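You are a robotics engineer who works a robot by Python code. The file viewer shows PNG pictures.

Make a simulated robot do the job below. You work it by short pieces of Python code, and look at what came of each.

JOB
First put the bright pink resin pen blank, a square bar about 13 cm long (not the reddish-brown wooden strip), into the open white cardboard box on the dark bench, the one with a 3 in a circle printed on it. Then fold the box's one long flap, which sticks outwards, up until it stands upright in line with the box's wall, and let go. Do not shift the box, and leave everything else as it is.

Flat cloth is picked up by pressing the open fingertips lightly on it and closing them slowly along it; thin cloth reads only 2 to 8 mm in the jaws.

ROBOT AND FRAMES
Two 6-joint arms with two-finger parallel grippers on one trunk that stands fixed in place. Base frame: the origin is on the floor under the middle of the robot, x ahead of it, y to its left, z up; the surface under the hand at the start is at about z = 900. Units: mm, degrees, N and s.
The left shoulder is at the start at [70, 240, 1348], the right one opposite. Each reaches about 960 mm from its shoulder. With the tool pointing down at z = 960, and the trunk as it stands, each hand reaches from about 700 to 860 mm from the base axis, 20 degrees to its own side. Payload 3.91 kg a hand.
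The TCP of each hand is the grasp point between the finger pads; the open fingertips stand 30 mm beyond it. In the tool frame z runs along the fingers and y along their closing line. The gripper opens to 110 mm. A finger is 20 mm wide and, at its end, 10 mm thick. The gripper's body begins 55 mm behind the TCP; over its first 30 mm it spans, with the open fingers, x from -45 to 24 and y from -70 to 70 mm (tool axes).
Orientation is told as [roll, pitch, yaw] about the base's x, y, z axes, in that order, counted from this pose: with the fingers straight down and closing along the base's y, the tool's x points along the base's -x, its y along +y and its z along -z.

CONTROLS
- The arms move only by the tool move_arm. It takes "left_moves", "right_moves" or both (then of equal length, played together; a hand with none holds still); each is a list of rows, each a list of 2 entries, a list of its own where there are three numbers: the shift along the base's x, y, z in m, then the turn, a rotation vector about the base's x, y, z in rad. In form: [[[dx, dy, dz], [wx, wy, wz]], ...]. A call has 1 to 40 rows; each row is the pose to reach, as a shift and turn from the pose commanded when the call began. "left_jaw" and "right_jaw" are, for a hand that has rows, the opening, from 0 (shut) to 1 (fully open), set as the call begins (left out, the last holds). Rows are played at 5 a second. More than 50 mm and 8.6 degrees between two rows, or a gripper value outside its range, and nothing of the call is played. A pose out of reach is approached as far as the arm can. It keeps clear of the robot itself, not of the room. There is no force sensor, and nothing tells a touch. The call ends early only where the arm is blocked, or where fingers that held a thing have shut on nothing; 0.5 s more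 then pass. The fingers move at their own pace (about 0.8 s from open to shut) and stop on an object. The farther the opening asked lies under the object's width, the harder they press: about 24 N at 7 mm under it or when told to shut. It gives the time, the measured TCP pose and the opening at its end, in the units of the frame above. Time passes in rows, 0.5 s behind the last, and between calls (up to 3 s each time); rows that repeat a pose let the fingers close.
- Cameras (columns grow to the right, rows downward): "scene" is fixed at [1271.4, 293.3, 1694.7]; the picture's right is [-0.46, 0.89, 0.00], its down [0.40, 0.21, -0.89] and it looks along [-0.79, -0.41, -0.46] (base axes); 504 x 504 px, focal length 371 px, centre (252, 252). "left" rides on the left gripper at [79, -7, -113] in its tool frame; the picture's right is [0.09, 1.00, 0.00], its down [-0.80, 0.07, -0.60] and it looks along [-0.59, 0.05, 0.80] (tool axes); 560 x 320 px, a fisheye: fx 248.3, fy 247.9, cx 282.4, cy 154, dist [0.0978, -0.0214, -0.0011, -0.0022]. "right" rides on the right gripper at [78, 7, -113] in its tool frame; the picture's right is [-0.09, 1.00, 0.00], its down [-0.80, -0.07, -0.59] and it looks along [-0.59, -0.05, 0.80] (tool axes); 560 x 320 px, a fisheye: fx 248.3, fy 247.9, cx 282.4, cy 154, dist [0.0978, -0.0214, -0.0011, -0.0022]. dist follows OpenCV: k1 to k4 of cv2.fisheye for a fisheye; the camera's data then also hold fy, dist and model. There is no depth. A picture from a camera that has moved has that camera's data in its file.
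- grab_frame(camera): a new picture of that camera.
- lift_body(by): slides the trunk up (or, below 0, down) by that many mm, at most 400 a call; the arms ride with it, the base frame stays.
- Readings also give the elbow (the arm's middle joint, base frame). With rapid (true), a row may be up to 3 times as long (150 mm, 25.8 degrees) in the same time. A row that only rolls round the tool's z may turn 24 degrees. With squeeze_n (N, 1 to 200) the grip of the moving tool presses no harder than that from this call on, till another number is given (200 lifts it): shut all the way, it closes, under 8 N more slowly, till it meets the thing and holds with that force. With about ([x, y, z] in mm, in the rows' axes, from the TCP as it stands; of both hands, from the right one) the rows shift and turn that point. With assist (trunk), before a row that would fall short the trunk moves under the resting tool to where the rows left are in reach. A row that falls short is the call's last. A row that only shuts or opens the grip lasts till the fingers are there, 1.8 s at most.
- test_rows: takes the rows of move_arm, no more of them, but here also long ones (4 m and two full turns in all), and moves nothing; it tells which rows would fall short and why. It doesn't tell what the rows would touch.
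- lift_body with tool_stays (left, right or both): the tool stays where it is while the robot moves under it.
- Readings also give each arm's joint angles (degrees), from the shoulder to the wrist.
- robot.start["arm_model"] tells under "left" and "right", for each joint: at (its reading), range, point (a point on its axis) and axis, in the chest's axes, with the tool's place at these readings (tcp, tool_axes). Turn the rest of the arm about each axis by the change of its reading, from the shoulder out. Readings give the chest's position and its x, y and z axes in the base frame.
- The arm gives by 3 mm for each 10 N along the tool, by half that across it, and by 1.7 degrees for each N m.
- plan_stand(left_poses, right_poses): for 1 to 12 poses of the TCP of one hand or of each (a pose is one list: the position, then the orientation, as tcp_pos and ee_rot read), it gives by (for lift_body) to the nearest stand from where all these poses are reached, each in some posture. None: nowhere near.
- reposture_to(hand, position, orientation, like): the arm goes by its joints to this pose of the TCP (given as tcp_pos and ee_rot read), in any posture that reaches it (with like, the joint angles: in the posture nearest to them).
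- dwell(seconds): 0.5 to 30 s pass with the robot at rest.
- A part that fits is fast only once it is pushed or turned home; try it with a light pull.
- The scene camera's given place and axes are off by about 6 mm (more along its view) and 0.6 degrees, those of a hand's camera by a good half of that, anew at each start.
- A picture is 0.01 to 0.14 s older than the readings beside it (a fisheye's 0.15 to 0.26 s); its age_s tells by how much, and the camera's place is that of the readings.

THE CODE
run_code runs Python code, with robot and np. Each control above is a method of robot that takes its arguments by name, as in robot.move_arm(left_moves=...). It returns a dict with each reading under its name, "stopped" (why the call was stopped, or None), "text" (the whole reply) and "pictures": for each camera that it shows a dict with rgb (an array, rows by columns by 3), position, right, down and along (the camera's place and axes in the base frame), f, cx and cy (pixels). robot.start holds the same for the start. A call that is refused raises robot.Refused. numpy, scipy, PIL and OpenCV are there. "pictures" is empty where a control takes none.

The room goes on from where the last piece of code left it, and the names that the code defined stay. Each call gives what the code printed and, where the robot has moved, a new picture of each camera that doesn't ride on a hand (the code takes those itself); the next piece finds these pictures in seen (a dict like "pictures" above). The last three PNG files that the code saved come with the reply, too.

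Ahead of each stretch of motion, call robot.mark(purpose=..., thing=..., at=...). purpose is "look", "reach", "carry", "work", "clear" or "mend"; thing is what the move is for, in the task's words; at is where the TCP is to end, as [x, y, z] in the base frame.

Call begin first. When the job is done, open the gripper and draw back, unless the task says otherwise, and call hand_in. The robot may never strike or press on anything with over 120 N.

Request:
begin()

```text
The code runs in /workdir/runs/start0.
time_s: 0.0
left_tcp_pos: [451.1, 377.4, 1210.5]
left_ee_rot: [0.0, 0.1, 0.0]
left_opening: 110.1
left_joint angles: [-20.9, 143.3, 0.0, 122.8, 128.0, -45.0, 27.2]
left_elbow: [206.9, 486.2, 1647.4]
right_tcp_pos: [402.6, -587.2, 1334.7]
right_ee_rot: [0.0, 0.2, -0.1]
right_opening: 109.9
right_joint angles: [26.5, 92.1, 0.0, 103.4, 98.6, -115.3, 14.8]
right_elbow: [81.4, -649.8, 1368.5]
trunk travel left (down, up): [-843.0, 97.0]
chest position: [3.4, -1.3, 1346.5]
chest axes: [[1.0, 0.0, -0.002], [0.0, 1.0, 0.0008], [0.002, -0.0008, 1.0]]
at 0 s; pictures: scene
```

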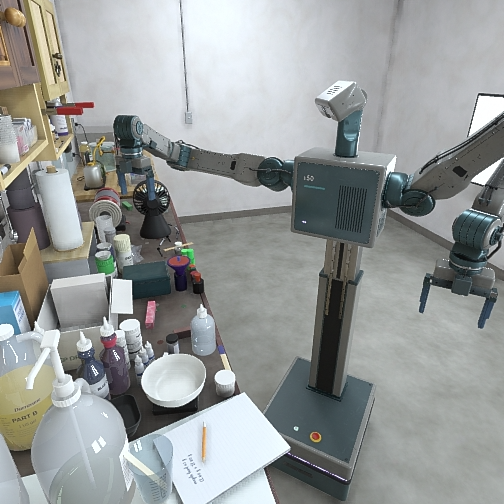

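```python
from PIL import Image
import cv2, json
print(robot.start.keys())
for k,v in robot.start.items():
    if k not in('pictures',): print(k, v)
pics={}
for c in ['scene','left','right']:
    r=robot.grab_frame(camera=c)
    p=r['pictures'][c]; pics[c]=p
    print(c,{k:v for k,v in p.items() if k!='rgb'})
Image.fromarray(pics['scene']['rgb']).crop((0,180,260,440)).resize((1300,1300),Image.BICUBIC).save('s.png')
Image.fromarray(pics['left']['rgb']).resize((1120,640),Image.BICUBIC).save('l.png')
Image.fromarray(pics['right']['rgb']).resize((1120,640),Image.BICUBIC).save('r.png')
```

```text
dict_keys(['stopped', 'text', 'time_s', 'left_tcp_pos', 'left_ee_rot', 'left_opening', 'left_joint angles', 'left_elbow', 'right_tcp_pos', 'right_ee_rot', 'right_opening', 'right_joint angles', 'right_elbow', 'trunk travel left (down, up)', 'chest position', 'chest axes', 'pictures', 'arm_model'])
stopped None
text time_s: 0.0
left_tcp_pos: [451.1, 377.4, 1210.5]
left_ee_rot: [0.0, 0.1, 0.0]
left_opening: 110.1
left_joint angles: [-20.9, 143.3, 0.0, 122.8, 128.0, -45.0, 27.2]
left_elbow: [206.9, 486.2, 1647.4]
right_tcp_pos: [402.6, -587.2, 1334.7]
right_ee_rot: [0.0, 0.2, -0.1]
right_opening: 109.9
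right_joint angles: [26.5, 92.1, 0.0, 103.4, 98.6, -115.3, 14.8]
right_elbow: [81.4, -649.8, 1368.5]
trunk travel left (down, up): [-843.0, 97.0]
chest position: [3.4, -1.3, 1346.5]
chest axes: [[1.0, 0.0, -0.002], [0.0, 1.0, 0.0008], [0.002, -0.0008, 1.0]]
time_s 0.0
left_tcp_pos [451.1, 377.4, 1210.5]
left_ee_rot [0.0, 0.1, 0.0]
left_opening 110.1
left_joint angles [-20.9, 143.3, 0.0, 122.8, 128.0, -45.0, 27.2]
left_elbow [206.9, 486.2, 1647.4]
right_tcp_pos [402.6, -587.2, 1334.7]
right_ee_rot [0.0, 0.2, -0.1]
right_opening 109.9
right_joint angles [26.5, 92.1, 0.0, 103.4, 98.6, -115.3, 14.8]
right_elbow [81.4, -649.8, 1368.5]
trunk travel left (down, up) [-843.0, 97.0]
chest position [3.4, -1.3, 1346.5]
chest axes [[1.0, 0.0, -0.002], [0.0, 1.0, 0.0008], [0.002, -0.0008, 1.0]]
arm_model {'left': {'at': [-20.91, 143.34, 0.0, 122.81, 128.0, -45.03, 27.21], 'range': [[-66.0, 170.0], [-23.0, 147.0], [0.0, 0.0], [2.0, 144.0], [-164.0, 164.0], [-115.0, 115.0], [-172.0, 172.0]], 'point': [[67.2, 166.9, 0.7], [67.2, 241.1, 0.6], [102.3, 314.6, 92.8], [202.7, 486.1, 300.8], [290.4, 458.8, 228.4], [444.9, 379.5, 56.0], [445.1, 379.4, 1.0]], 'axis': [[0.0, -1.0, 0.0008], [0.9349, -0.0003, -0.355], [0.0, 0.0, 0.0], [-0.2119, 0.8018, -0.5588], [-0.6314, 0.3241, 0.7045], [-0.4573, -0.8893, -0.0008], [-0.0032, 0.0008, 1.0]], 'slides': [False, False, False, False, False, False, False], 'tcp': [445.5, 379.3, -134.0], 'tool_axes': [[-1.0, 0.0, -0.0032], [0.0, 1.0, -0.0008], [0.0032, -0.0008, -1.0]]}, 'right': {'at': [26.52, 92.1, 0.0, 103.4, 98.58, -115.34, 14.83], 'range': [[-66.0, 170.0], [-23.0, 147.0], [0.0, 0.0], [2.0, 144.0], [-164.0, 164.0], [-115.0, 115.0], [-172.0, 172.0]], 'point': [[67.2, -164.7, 1.0], [67.2, -238.9, 1.0], [65.2, -361.9, 5.1], [78.4, -648.6, 23.7], [182.8,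 -641.4, 75.8], [396.6, -584.6, 180.7], [396.6, -584.7, 125.7]], 'axis': [[0.0, -1.0, 0.0008], [-0.8938, -0.0004, -0.4484], [0.0, 0.0, 0.0], [-0.4481, 0.0373, 0.8932], [0.8733, 0.232, 0.4284], [0.256, -0.9667, 0.0017], [0.0008, -0.0015, -1.0]], 'slides': [False, False, False, False, False, False, False], 'tcp': [396.8, -584.9, -9.3], 'tool_axes': [[-1.0, 0.0, -0.0008], [0.0, 1.0, -0.0015], [0.0008, -0.0015, -1.0]]}}
scene {'position': array([1271.4,  293.3, 1694.7]), 'right': array([-0.4623,  0.8867,  0.    ]), 'down': array([ 0.4049,  0.2111, -0.8897]), 'along': array([-0.7889, -0.4113, -0.4566]), 'f': 370.8, 'cx': 252.0, 'cy': 252.0, 'age_s': 0.036}
left {'position': array([ 372.9,  369.2, 1324. ]), 'right': array([-8.750e-02,  9.961e-01, -2.000e-04]), 'down': array([0.8022, 0.0706, 0.5928]), 'along': array([ 0.5906,  0.0516, -0.8053]), 'f': 248.3, 'cx': 282.4, 'cy': 154.0, 'fy': 247.9, 'dist': array([ 0.0978, -0.0214, -0.0011, -0.0022]), 'model': 'fisheye', 'age_s': 0.202}
right {'position': array([ 322.9, -579.4, 1448.5]), 'right': array([0.0889, 0.996 , 0.0012]), 'down': array([ 0.8026, -0.0723,  0.592 ]), 'along': array([ 0.5898, -0.0517, -0.8059]), 'f': 248.3, 'cx': 282.4, 'cy': 154.0, 'fy': 247.9, 'dist': array([ 0.0978, -0.0214, -0.0011, -0.0022]), 'model': 'fisheye', 'age_s': 0.255}
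at 0 s; pictures: s.png, l.png, r.png
```

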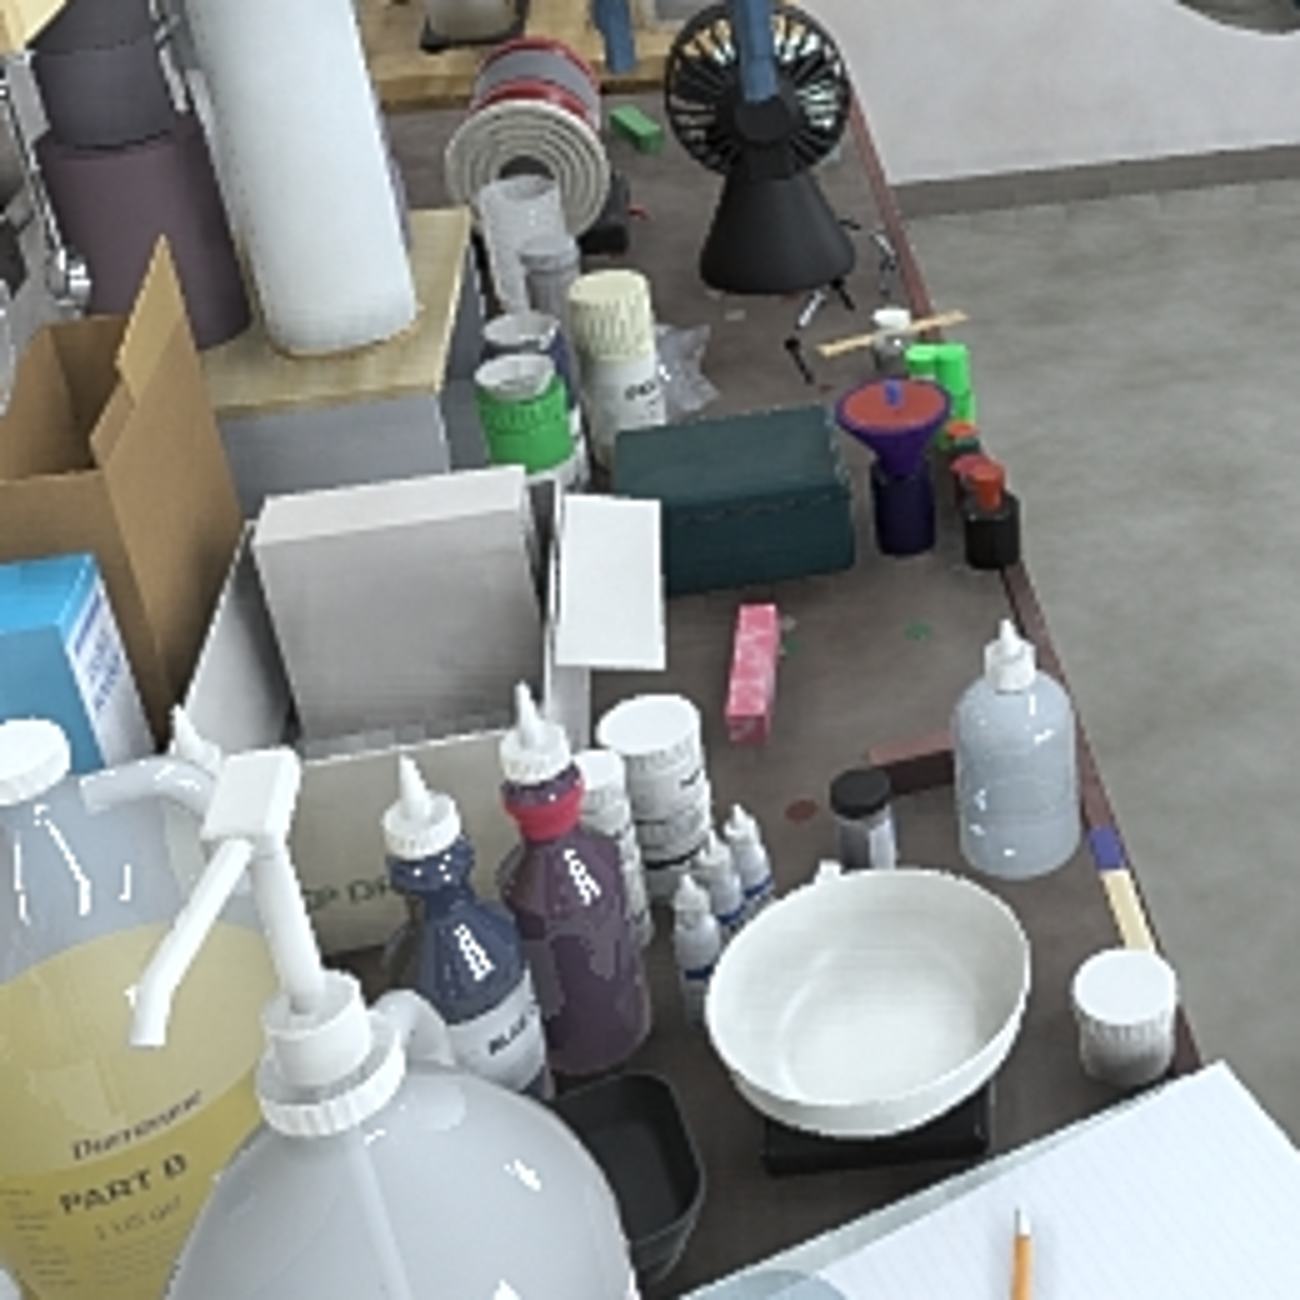

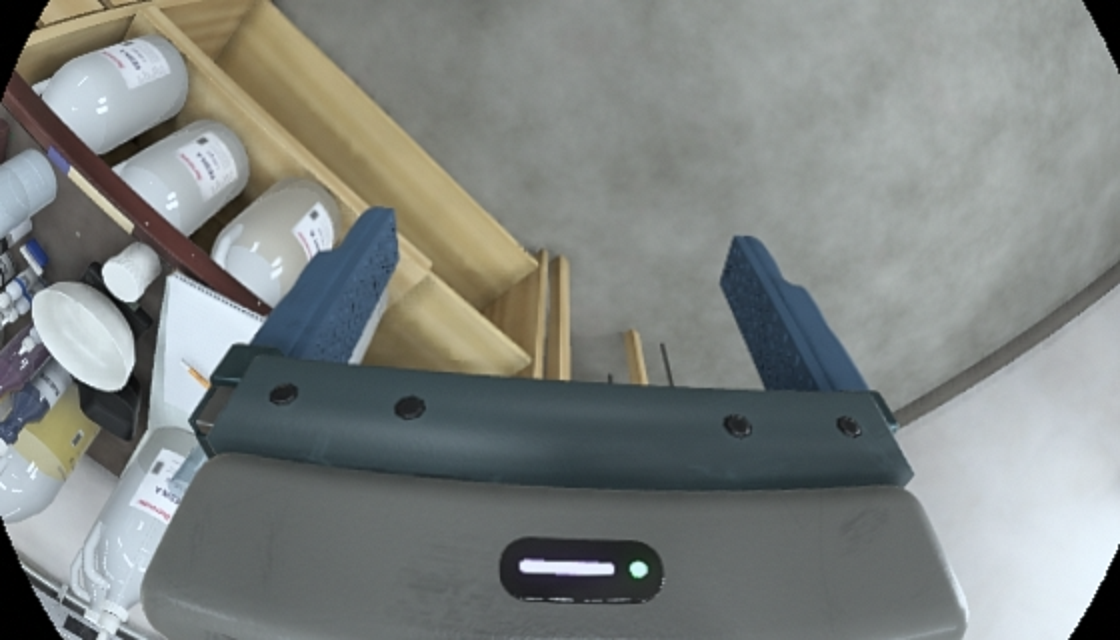

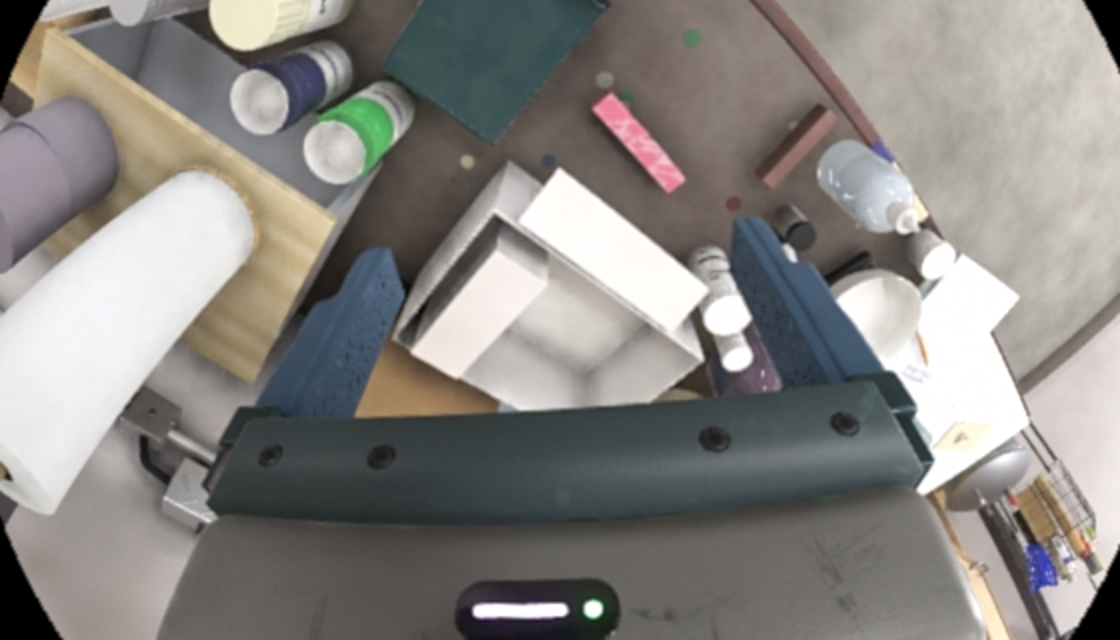

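```python
def ray(p,u,v):
    if p.get('model')=='fisheye':
        K=np.array([[p['f'],0,p['cx']],[0,p['fy'],p['cy']],[0,0,1.]])
        xd=(u-p['cx'])/p['f']; yd=(v-p['cy'])/p['fy']
        td=np.hypot(xd,yd); k=p['dist']; t=td
        for i in range(30):
            f=t*(1+k[0]*t**2+k[1]*t**4+k[2]*t**6+k[3]*t**8)-td
            df=1+3*k[0]*t**2+5*k[1]*t**4+7*k[2]*t**6+9*k[3]*t**8
            t-=f/df
        s=np.sin(t)/max(td,1e-9)
        d=np.array([xd*s,yd*s,np.cos(t)])
    else:
        d=np.array([(u-p['cx'])/p['f'],(v-p['cy'])/p['f'],1.])
    w=d[0]*np.array(p['right'])+d[1]*np.array(p['down'])+d[2]*np.array(p['along'])
    return np.array(p['position'],float),w/np.linalg.norm(w)
def proj(p,X):
    X=np.array(X,float)-np.array(p['position'])
    x,y,z=X@np.array(p['right']),X@np.array(p['down']),X@np.array(p['along'])
    if p.get('model')=='fisheye':
        r=np.hypot(x,y); t=np.arctan2(r,z); k=p['dist']
        td=t*(1+k[0]*t**2+k[1]*t**4+k[2]*t**6+k[3]*t**8)
        return np.array([p['cx']+p['f']*td*x/r,p['cy']+p['fy']*td*y/r])
    return np.array([p['cx']+p['f']*x/z,p['cy']+p['f']*y/z])
def onz(p,u,v,z):
    o,d=ray(p,u,v); return o+d*(z-o[2])/d[2]
def tri(obs):
    A=np.zeros((3,3));b=np.zeros(3);R=[]
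    for p,u,v in obs:
        o,d=ray(p,u,v);M=np.eye(3)-np.outer(d,d);A+=M;b+=M@o;R.append((o,M))
    X=np.linalg.solve(A,b)
    return X.round(1),[round(float(np.linalg.norm(M@(X-o))),1) for o,M in R]
from PIL import ImageDraw
def zoom(p,box,s,name,grid=10,pts=None,lines=None):
    x0,y0,x1,y1=box
    im=Image.fromarray(p['rgb']).crop(box).resize(((x1-x0)*s,(y1-y0)*s),Image.BICUBIC)
    d=ImageDraw.Draw(im)
    if grid:
        for x in range((x0//grid+1)*grid,x1,grid):
            X=(x-x0+.5)*s; d.line([(X,0),(X,8)],fill=(255,0,0)); d.text((X+2,8),str(x),fill=(255,0,0))
            for y in range((y0//grid+1)*grid,y1,grid):
                Y=(y-y0+.5)*s; d.ellipse([X-1,Y-1,X+1,Y+1],fill=(255,0,0))
        for y in range((y0//grid+1)*grid,y1,grid):
            Y=(y-y0+.5)*s; d.text((2,Y-5),str(y),fill=(255,0,0))
    f=lambda X:tuple((proj(p,X)-[x0,y0]+.5)*s)
    for X in pts or []:
        a,b=f(X); d.ellipse([a-3,b-3,a+3,b+3],outline=(0,255,0))
    for A,B in lines or []:
        A=np.array(A,float);B=np.array(B,float)
        d.line([f(A+(B-A)*t) for t in np.linspace(0,1,12)],fill=(0,255,0))
    im.save(name)
S0=pics['scene'];R0=pics['right']
zoom(S0,(25,255,175,385),9,'s.png')
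zoom(R0,(185,35,385,215),7,'r.png')
```

```text
at 0 s; pictures: s.png, r.png
```

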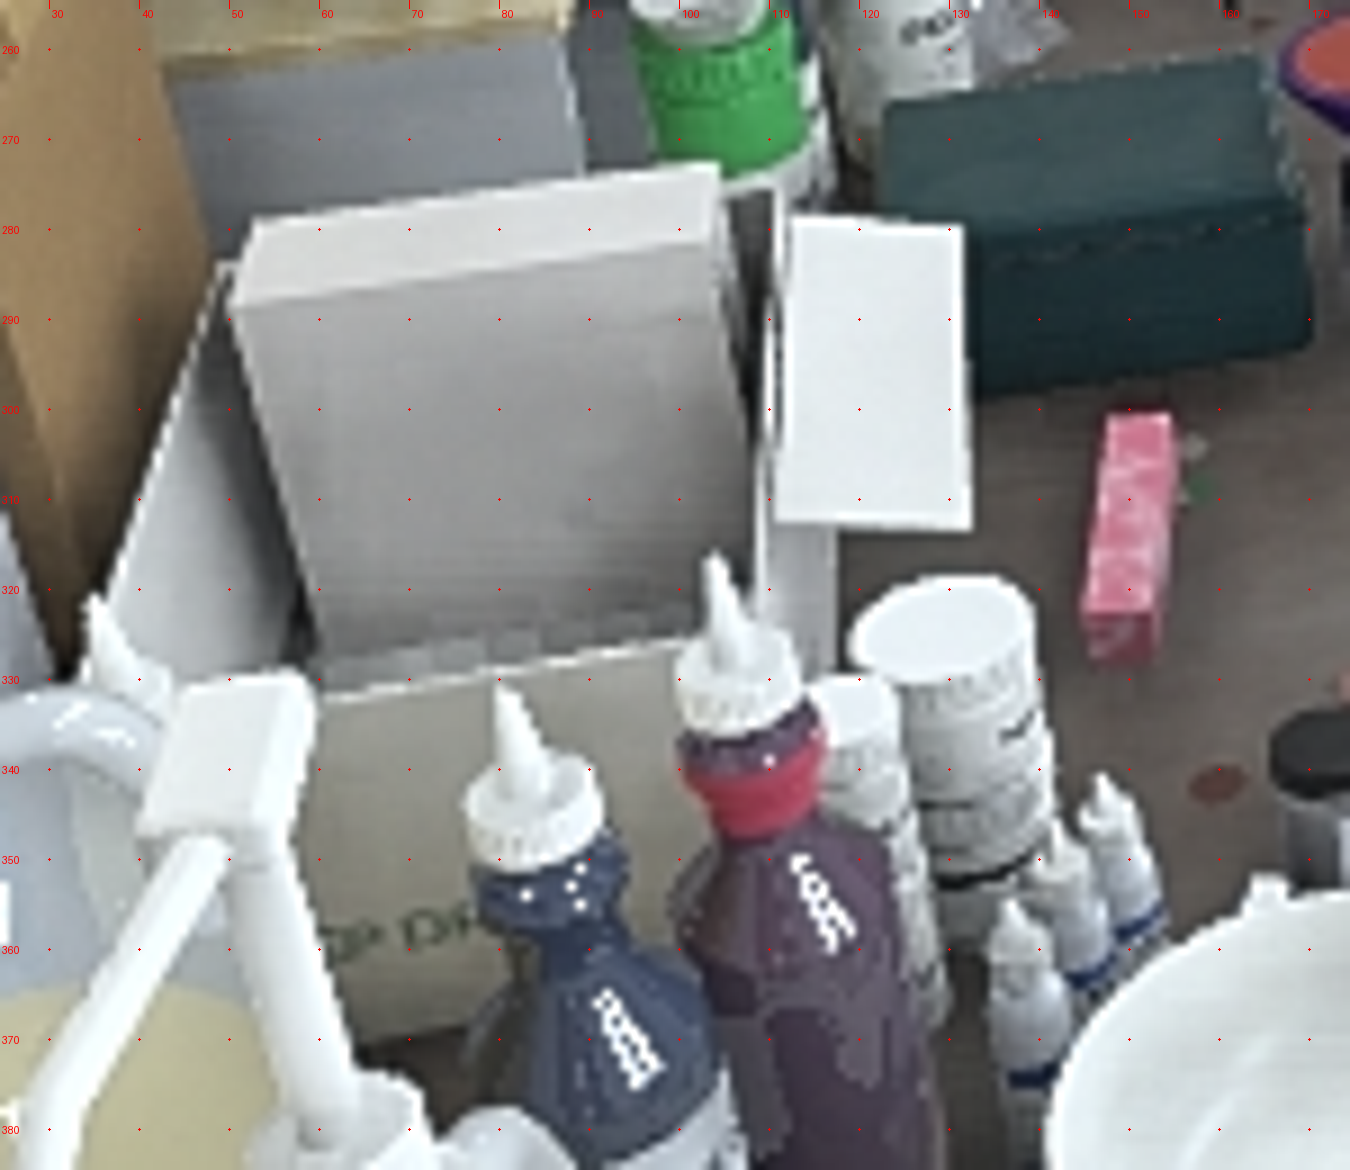

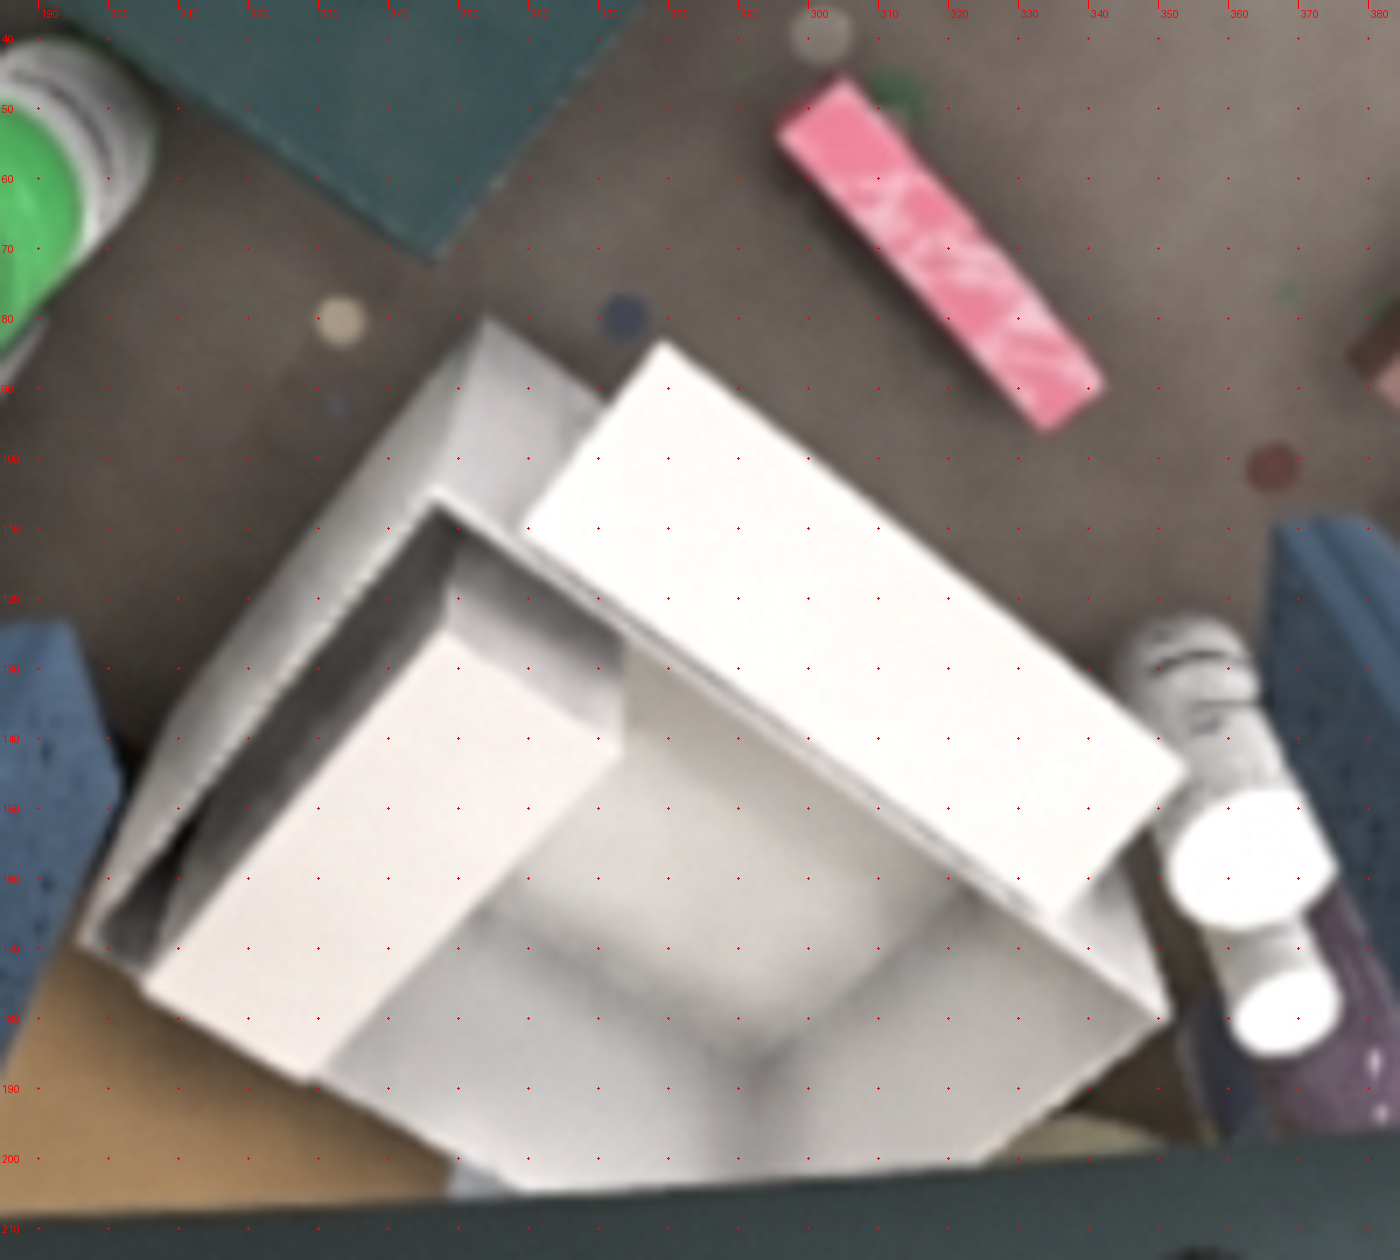

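```python
P={'bl_fl':((147.5,300.3),(295.5,53.5)),'bl_fr':((154.7,300.3),(305,45.5)),'bl_nl':((145,322),(333.7,96.5)),'bl_nr':((153.5,322),(342.3,89.5)),
'fl_fh':((112.5,278.3),(259,110)),'fl_ft':((131.5,279.5),(279.3,83)),'fl_nt':((132.5,313.3),(354,144.3)),'fl_nh':((110.7,312.3),(335,166)),
'rim_fr':((111,275.5),(246.5,104)),'rim_fl':((49,283.5),(195.5,169)),'rim_nr':((108.5,325),(351.5,180)),
'in_fr':((104.3,272.5),(248,124.5)),'in_nr':((104,281.5),(273.3,141.5)),'in_fl':((52.7,279),(204.5,176)),'in_nl':((50.5,288.5),(229,189)),
'redspot':((159.8,341.5),(366.3,101.2)),'greyspot':((157,304),(302,39)),'can':((129.5,324),(363.3,157)),'can2':((118.5,333),(368.2,179.2))}
T={}
for k,(a,b) in P.items():
    T[k],e=tri([(S0,*a),(R0,*b)]); print(k,T[k],e)
```

```text
bl_fl [ 451.4 -563.2  920.3] [0.8, 0.8]
bl_fr [ 436.5 -542.4  917.8] [1.1, 1.1]
bl_nl [ 555.5 -481.8  922.7] [0.3, 0.3]
bl_nr [ 539.9 -460.7  919.5] [0.7, 0.7]
fl_fh [ 522.7 -640.  1030.9] [0.7, 0.7]
fl_ft [ 479.3 -597.9 1014.4] [0.9, 0.9]
fl_nt [ 627.3 -451.7 1015.9] [0.4, 0.4]
fl_nh [ 669.4 -494.4 1032.7] [0.5, 0.5]
rim_fr [ 509.  -661.7 1028.9] [0.7, 0.7]
rim_fl [ 648.4 -801.3 1034. ] [2.1, 2.1]
rim_nr [ 715.7 -454.  1032.6] [0.1, 0.1]
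in_fr [ 536.5 -659.3 1056.4] [1.9, 1.9]
in_nr [ 577.8 -617.4 1055.2] [2.4, 2.4]
in_fl [ 648.6 -773.1 1059.7] [2.2, 2.2]
in_nl [ 690.2 -728.2 1059.7] [2.2, 2.2]
redspot [ 585.4 -395.6  896.7] [1.9, 1.9]
greyspot [ 426.  -545.5  893.8] [0.1, 0.1]
can [ 666.9 -426.1 1012.2] [0.1, 0.1]
can2 [ 723.2 -410.7 1026. ] [0.9, 0.9]
at 0 s; pictures: none, as the robot has not moved
```

```python
from scipy.spatial.transform import Rotation as Rot
from scipy.optimize import least_squares
RD=np.array([[-1,0,0],[0,1,0],[0,0,-1.]])
def Rtool(rpy): return Rot.from_euler('xyz',rpy,degrees=True).as_matrix()@RD
def rpy_of(R): return Rot.from_matrix(R@RD.T).as_euler('xyz',degrees=True)
def boxlines(pos,R,xr,yr,zr):
    L=[]
    c=lambda x,y,z:np.array(pos)+R@np.array([x,y,z])
    for y in yr:
        for z in zr: L.append((c(xr[0],y,z),c(xr[1],y,z)))
    for x in xr:
        for z in zr: L.append((c(x,yr[0],z),c(x,yr[1],z)))
    for x in xr:
        for y in yr: L.append((c(x,y,zr[0]),c(x,y,zr[1])))
    return L
st=robot.start
L=boxlines(st['left_tcp_pos'],Rtool(st['left_ee_rot']),(-45,24),(-70,70),(-85,-55))
zoom(S0,(400,195,504,345),9,'a.png',lines=L,pts=[pics['left']['position'],st['left_tcp_pos'],np.array(st['left_tcp_pos'])+[0,60,-30],np.array(st['left_tcp_pos'])+[0,-60,-30]])
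L=boxlines(st['right_tcp_pos'],Rtool(st['right_ee_rot']),(-45,24),(-70,70),(-85,-55))
zoom(S0,(95,105,205,215),11,'b.png',lines=L,pts=[R0['position'],st['right_tcp_pos'],np.array(st['right_tcp_pos'])+[0,60,-30],np.array(st['right_tcp_pos'])+[0,-60,-30]])
Image.fromarray(S0['rgb']).resize((1512,1512),Image.BICUBIC).save('c.png')
```

```text
at 0 s; pictures: a.png, b.png, c.png
```

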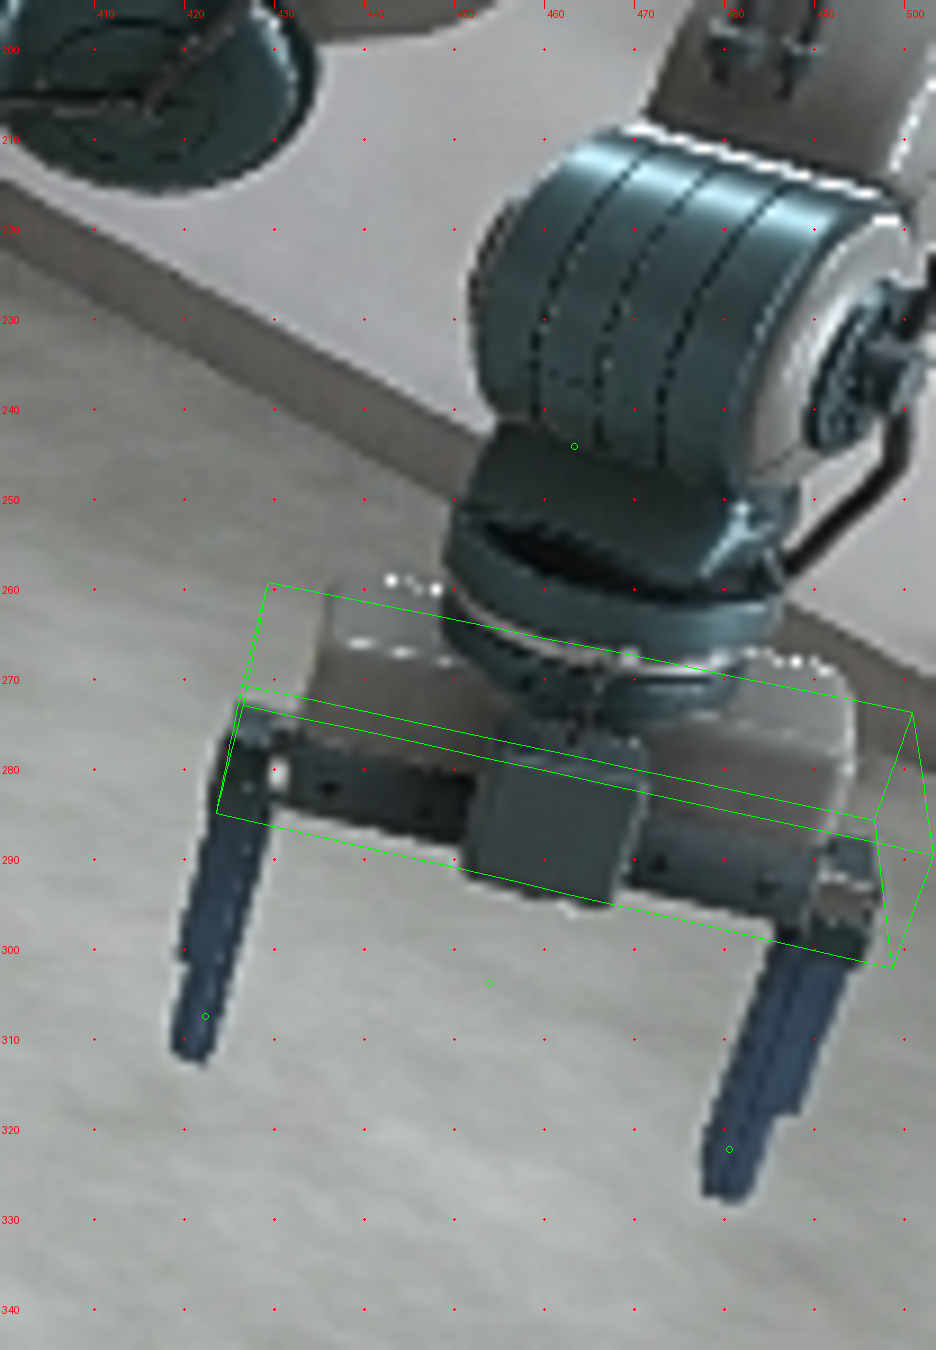

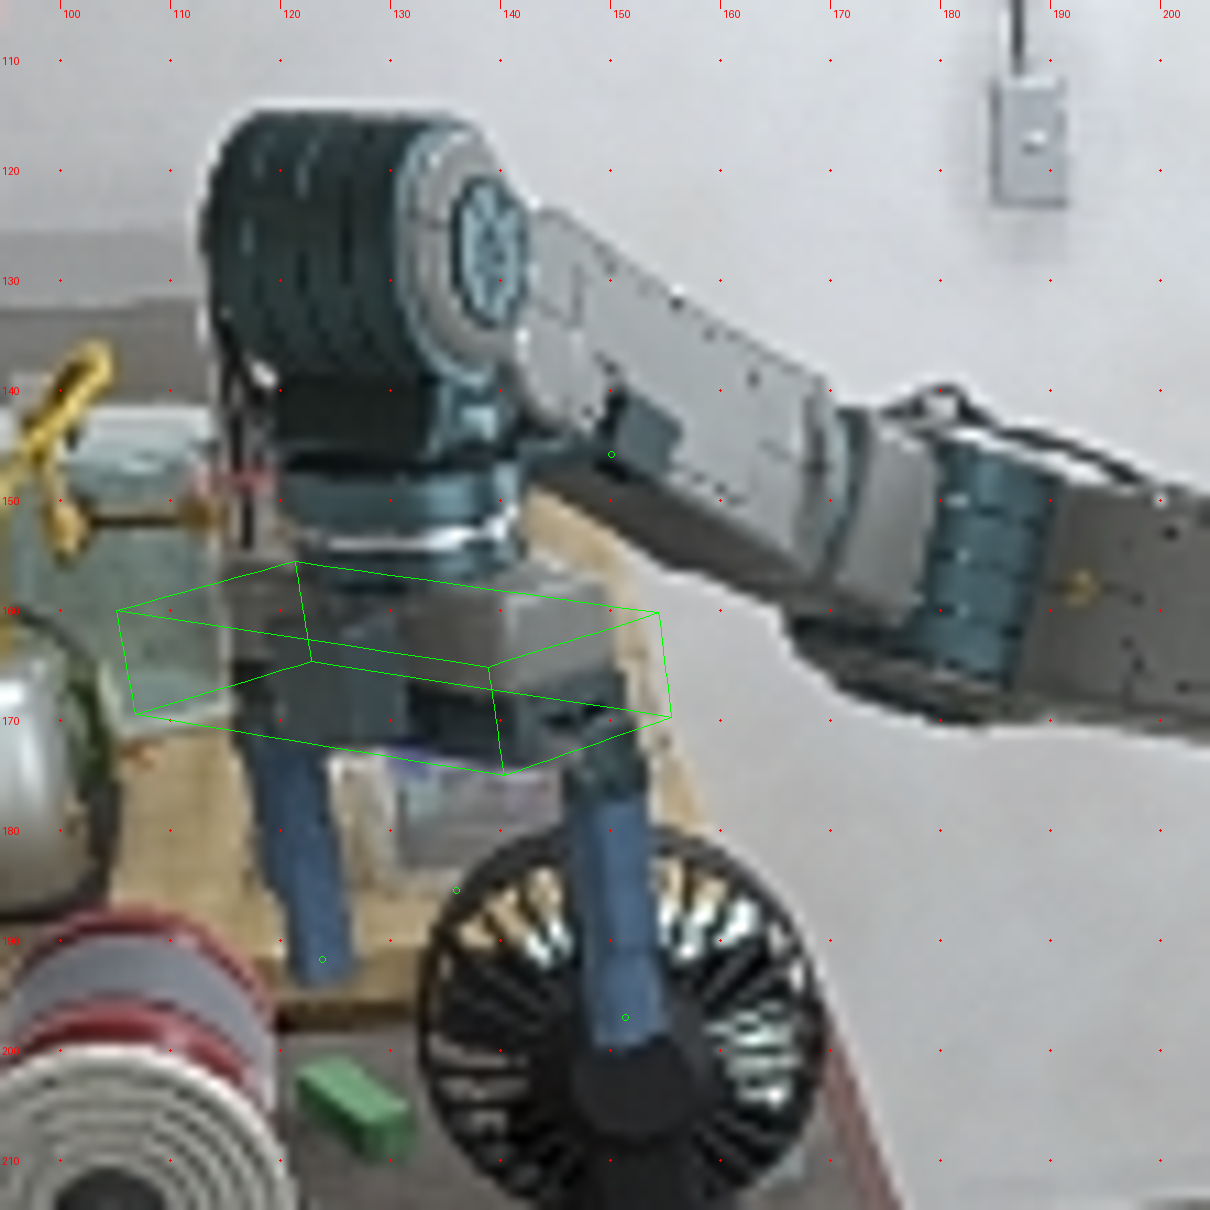

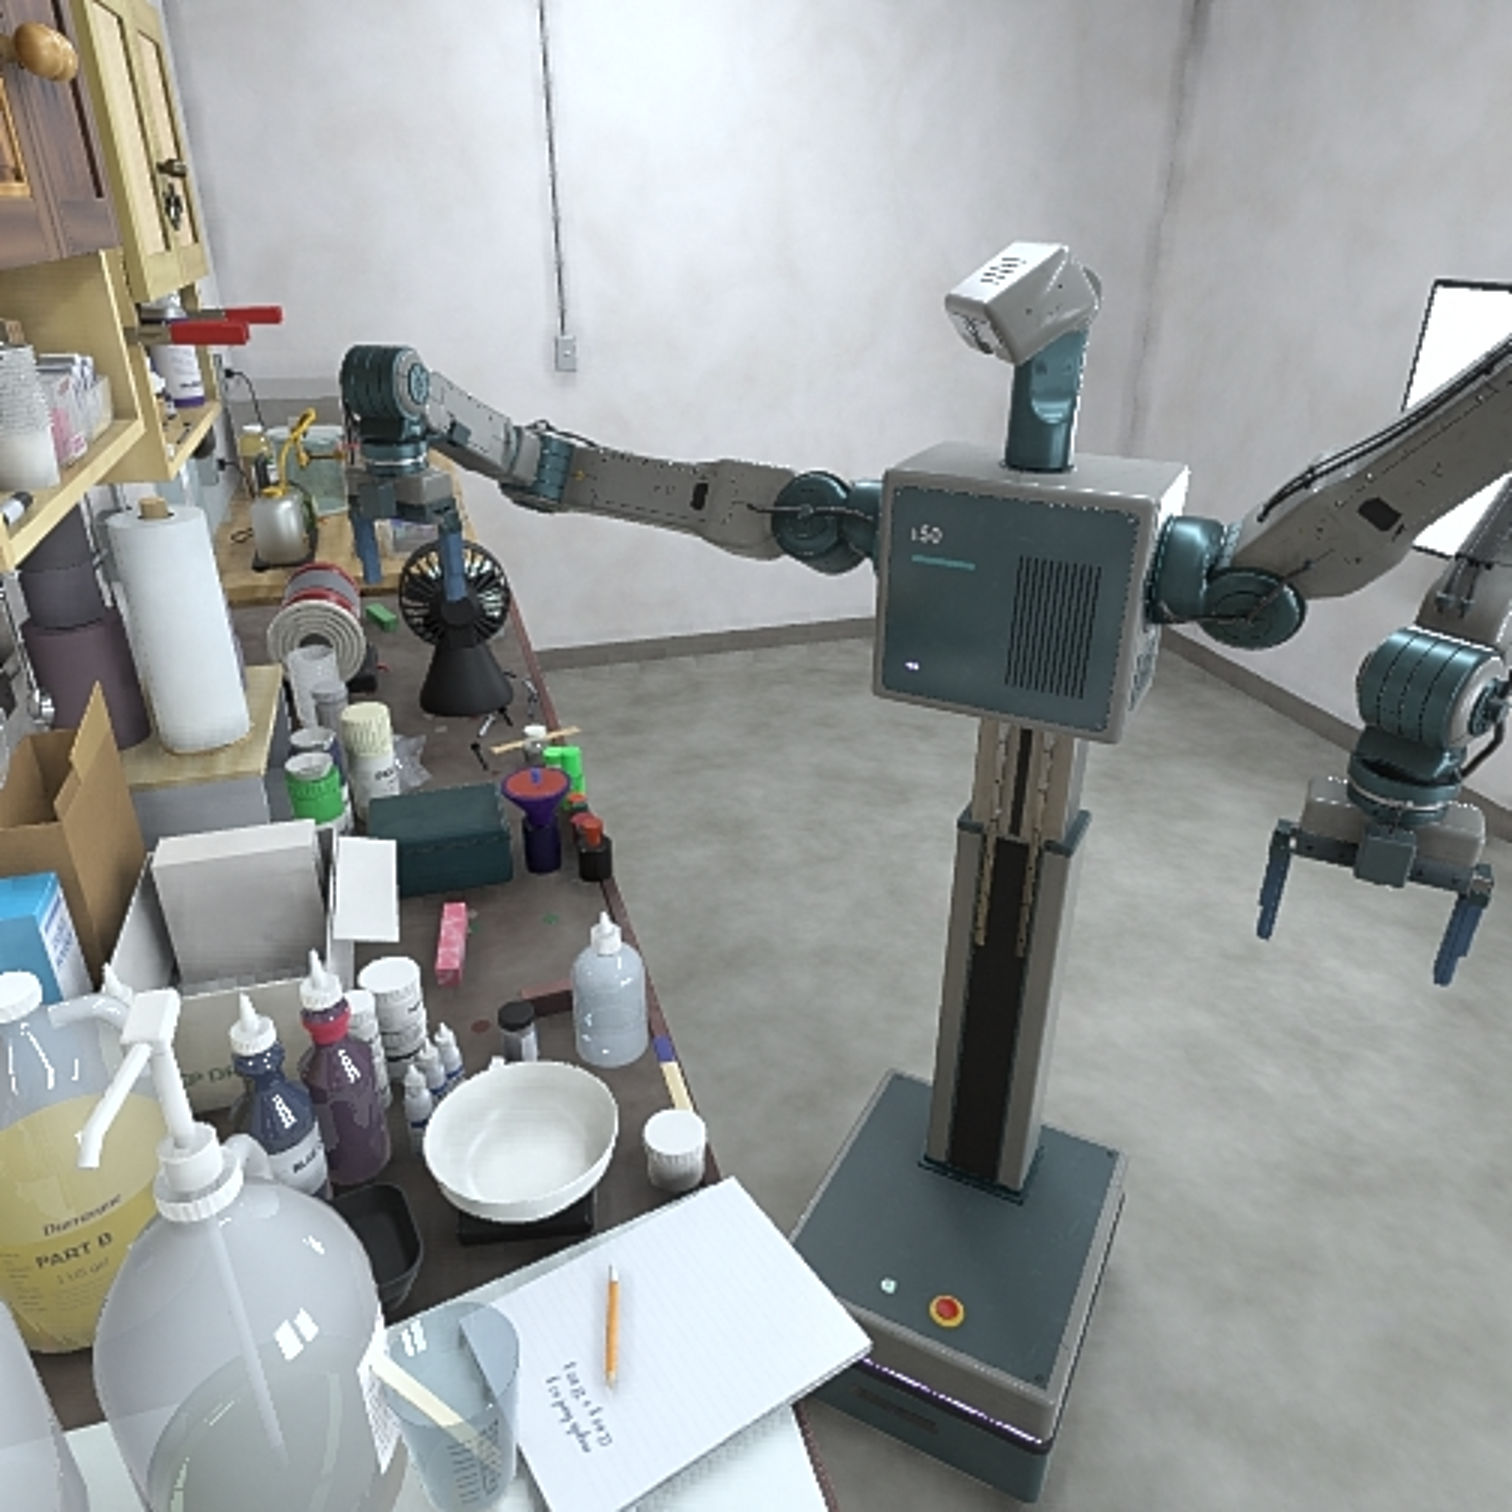

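```python
AM=robot.start['arm_model']['right']
CH=np.array(st['chest position']); CA=np.array(st['chest axes']).T
def fk(q,ch=None):
    ch=CH if ch is None else ch
    Rc=np.eye(3);tc=np.zeros(3);pts=[]
    for i in range(7):
        a=np.array(AM['axis'][i]);p=np.array(AM['point'][i])
        pts.append(ch+CA@(Rc@p+tc))
        if np.linalg.norm(a)<.5: continue
        Ri=Rot.from_rotvec(a/np.linalg.norm(a)*np.radians(q[i]-AM['at'][i])).as_matrix()
        tc=tc+Rc@(p-Ri@p);Rc=Rc@Ri
    return ch+CA@(Rc@np.array(AM['tcp'])+tc),CA@Rc@np.array(AM['tool_axes']).T,np.array(pts)
idx=[0,1,3,4,5,6]
lo=np.array([AM['range'][i][0] for i in idx])-.5;hi=np.array([AM['range'][i][1] for i in idx])+.5
def ik(pos,R,q0,ch=None):
    def f(x):
        q=np.zeros(7);q[idx]=x;p,Rr,_=fk(q,ch)
        return np.r_[p-pos,200*Rot.from_matrix(Rr@R.T).as_rotvec()]
    s=least_squares(f,np.clip(np.array(q0)[idx],lo+.01,hi-.01),bounds=(lo,hi))
    q=np.zeros(7);q[idx]=s.x
    return q,np.linalg.norm(s.fun)
O=np.array([509,-661.7,0]);U=np.array([1,1,0])/2**.5;N=np.array([-1,1,0])/2**.5;Z=np.array([0,0,1.])
def W(u,n,z): return O+u*U+n*N+z*Z
def B(X): X=np.array(X)-O; return np.array([X@U,X@N,X[2]]).round(1)
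for k in T: print(k,B(T[k]))
q0=np.array(st['right_joint angles'])
def Rt(tilt,yaw=45): return Rot.from_rotvec(-U*np.radians(tilt)).as_matrix()@Rtool([0,0,yaw])
print(Rt(60)[:,2])
for dz in (0,-60,-120):
    q=q0;print('trunk',dz)
    for name,p,R in [('pre',W(100,140,1090),Rt(0,38)),('grasp',W(100,140,933),Rt(0,38)),('up',W(100,140,1120),Rt(0,38)),('over',W(195,-95,1110),Rt(0)),('in',W(195,-95,938),Rt(0)),('in2',W(195,-80,938),Rt(0)),
                 ('f0',W(130,130,1020),Rt(60)),('f1',W(130,80,1030),Rt(65)),('f2',W(130,30,1110),Rt(65)),('g0',W(130,130,1020),Rt(60,135)),('g2',W(130,30,1090),Rt(65,135))]:
        q,e=ik(p,R,q,CH+[0,0,dz]);pts=fk(q,CH+[0,0,dz])[2]
        print(name,q.round(0),round(e,1),'elbow',B(pts[3]),'wrist',B(pts[5]))
```

```text
bl_fl [ 28.9 110.4 920.3]
bl_fr [ 33.1 135.6 917.8]
bl_nl [160.1  94.3 922.7]
bl_nr [164.  120.3 919.5]
fl_fh [  25.     5.7 1030.9]
fl_ft [  24.1   66.1 1014.4]
fl_nt [ 232.1   64.8 1015.9]
fl_nh [ 231.7    4.9 1032.7]
rim_fr [   0.     0.  1028.9]
rim_fl [-1.000e-01 -1.973e+02  1.034e+03]
rim_nr [2.9300e+02 7.0000e-01 1.0326e+03]
in_fr [  21.1  -17.7 1056.4]
in_nr [  80.   -17.3 1055.2]
in_fl [  19.9 -177.5 1059.7]
in_nl [  81.1 -175.2 1059.7]
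redspot [242.2 134.1 896.7]
greyspot [ 23.5 140.9 893.8]
can [ 278.2   54.9 1012.2]
can2 [ 328.9   26.  1026. ]
[ 0.61237244 -0.61237244 -0.5       ]
trunk 0
pre [  17.   55.    0.  109.   61. -115.  -21.] 5.3 elbow [-186.   309.9 1125.1] wrist [  93.5  141.8 1279. ]
grasp [   7.   43.    0.   99.   44. -104.  -32.] 0.0 elbow [-167.2  370.9 1050.2] wrist [  99.9  140.  1123. ]
up [  18.   58.    0.  110.   66. -115.  -19.] 10.6 elbow [-194.2  300.5 1145.5] wrist [  87.   143.8 1307.9]
over [  64.   30.    0.   42.   14. -108.  -68.] 0.0 elbow [  71.5  231.  1208. ] wrist [ 194.9  -95.  1300. ]
in [ 60.  28.   0.  20.  13. -84. -71.] 0.0 elbow [  83.4  243.  1185.5] wrist [ 194.9  -95.  1128. ]
in2 [ 54.  28.   0.  32.  16. -89. -68.] 0.0 elbow [  67.7  256.5 1150.7] wrist [ 194.9  -80.  1128. ]
f0 [ -4.  30.   0. 121. -18. -79. -34.] 0.0 elbow [-162.6  466.2  992.7] wrist [ 129.9  294.5 1115. ]
f1 [ -1.  33.   0. 115. -19. -73. -32.] 0.0 elbow [-159.4  438.9 1003.5] wrist [ 130.   252.2 1110.3]
f2 [  9.  41.   0. 113.  -9. -79. -36.] 0.0 elbow [-153.8  370.  1044.3] wrist [ 129.9  202.2 1190.3]
g0 [  -4.   30.    0.  121.  -18.  -79. -124.] 0.0 elbow [-162.4  466.1  992.6] wrist [ 130.   294.5 1115.1]
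g2 [   7.   40.    0.  112.  -10.  -76. -125.] 0.0 elbow [-153.4  380.2 1036.5] wrist [ 130.   202.2 1170.4]
trunk -60
pre [  20.   61.    0.  111.   70. -115.  -17.] 15.9 elbow [-201.5  292.3 1105.8] wrist [  80.3  146.1 1276.6]
grasp [  10.   47.    0.  104.   50. -109.  -27.] 0.0 elbow [-175.2  346.8 1015.9] wrist [ 100.  140. 1123.]
up [  23.   63.    0.  112.   74. -115.  -15.] 21.6 elbow [-207.9  285.6 1125.6] wrist [  73.3  148.6 1304.9]
over [  69.   31.    0.   42.   12. -113.  -69.] 0.0 elbow [  78.2  223.1 1176.8] wrist [ 194.9  -95.  1300. ]
in [ 59.  29.   0.  33.  15. -95. -69.] 0.0 elbow [  71.3  243.5 1117.8] wrist [ 194.9  -95.  1128. ]
in2 [ 54.  29.   0.  41.  17. -98. -67.] 0.0 elbow [  59.9  252.6 1094.8] wrist [ 194.9  -80.  1128. ]
f0 [  0.  35.   0. 127. -12. -88. -36.] 0.0 elbow [-162.8  426.7  951.2] wrist [ 129.9  294.5 1115. ]
f1 [  3.  38.   0. 120. -13. -81. -35.] 0.0 elbow [-162.6  404.1  964.4] wrist [ 129.9  252.2 1110.3]
f2 [ 14.  44.   0. 117.  -3. -86. -39.] 0.0 elbow [-149.4  339.7 1008.6] wrist [ 129.9  202.2 1190.3]
g0 [   0.   35.    0.  127.  -12.  -88. -126.] 0.0 elbow [-162.6  426.7  951.2] wrist [ 130.   294.5 1115.1]
g2 [  12.   43.    0.  116.   -5.  -83. -128.] 0.0 elbow [-151.6  349.7 1000.4] wrist [ 130.   202.1 1170.4]
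trunk -120
pre [  25.   66.    0.  112.   78. -115.  -14.] 27.9 elbow [-213.6  280.2 1084.4] wrist [  65.8  151.5 1272.6]
grasp [  15.   51.    0.  107.   56. -115.  -24.] 0.0 elbow [-176.9  323.   982.1] wrist [ 100.  140. 1123.]
up [  28.   68.    0.  112.   81. -115.  -13.] 34.8 elbow [-218.7  276.2 1102.2] wrist [  57.6  154.8 1299.6]
over [  76.   30.    0.   38.    8. -115.  -71.] 5.5 elbow [  90.1  215.9 1161.5] wrist [ 196.1 -100.1 1299. ]
in [  60.   30.    0.   39.   15. -102.  -68.] 0.0 elbow [  68.9  237.7 1069.7] wrist [ 194.9  -95.  1128. ]
in2 [  57.   30.    0.   46.   17. -106.  -66.] 0.0 elbow [  59.3  244.8 1049.8] wrist [ 194.9  -80.  1128. ]
f0 [  7.  39.   0. 130.  -7. -97. -38.] 0.0 elbow [-155.6  384.7  914.2] wrist [ 129.9  294.5 1115. ]
f1 [  9.  42.   0. 124.  -8. -89. -37.] 0.0 elbow [-159.2  367.9  928.6] wrist [ 129.9  252.2 1110.3]
f2 [ 22.  47.   0. 118.   1. -92. -42.] 0.0 elbow [-135.9  311.   972.4] wrist [ 129.9  202.2 1190.3]
g0 [   7.   39.    0.  130.   -7.  -97. -128.] 0.0 elbow [-155.4  384.6  914.1] wrist [ 130.   294.5 1115.1]
g2 [  19.   46.    0.  118.   -0.  -90. -131.] 0.0 elbow [-141.4  320.3  964.6] wrist [ 130.   202.1 1170.4]
at 0 s; pictures: none, as the robot has not moved
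```

```python
zoom(S0,(115,215,235,365),9,'a.png')
zoom(R0,(340,0,520,200),7,'b.png')
zoom(R0,(90,0,330,130),6,'c.png')
```

```text
at 0 s; pictures: a.png, b.png, c.png
```

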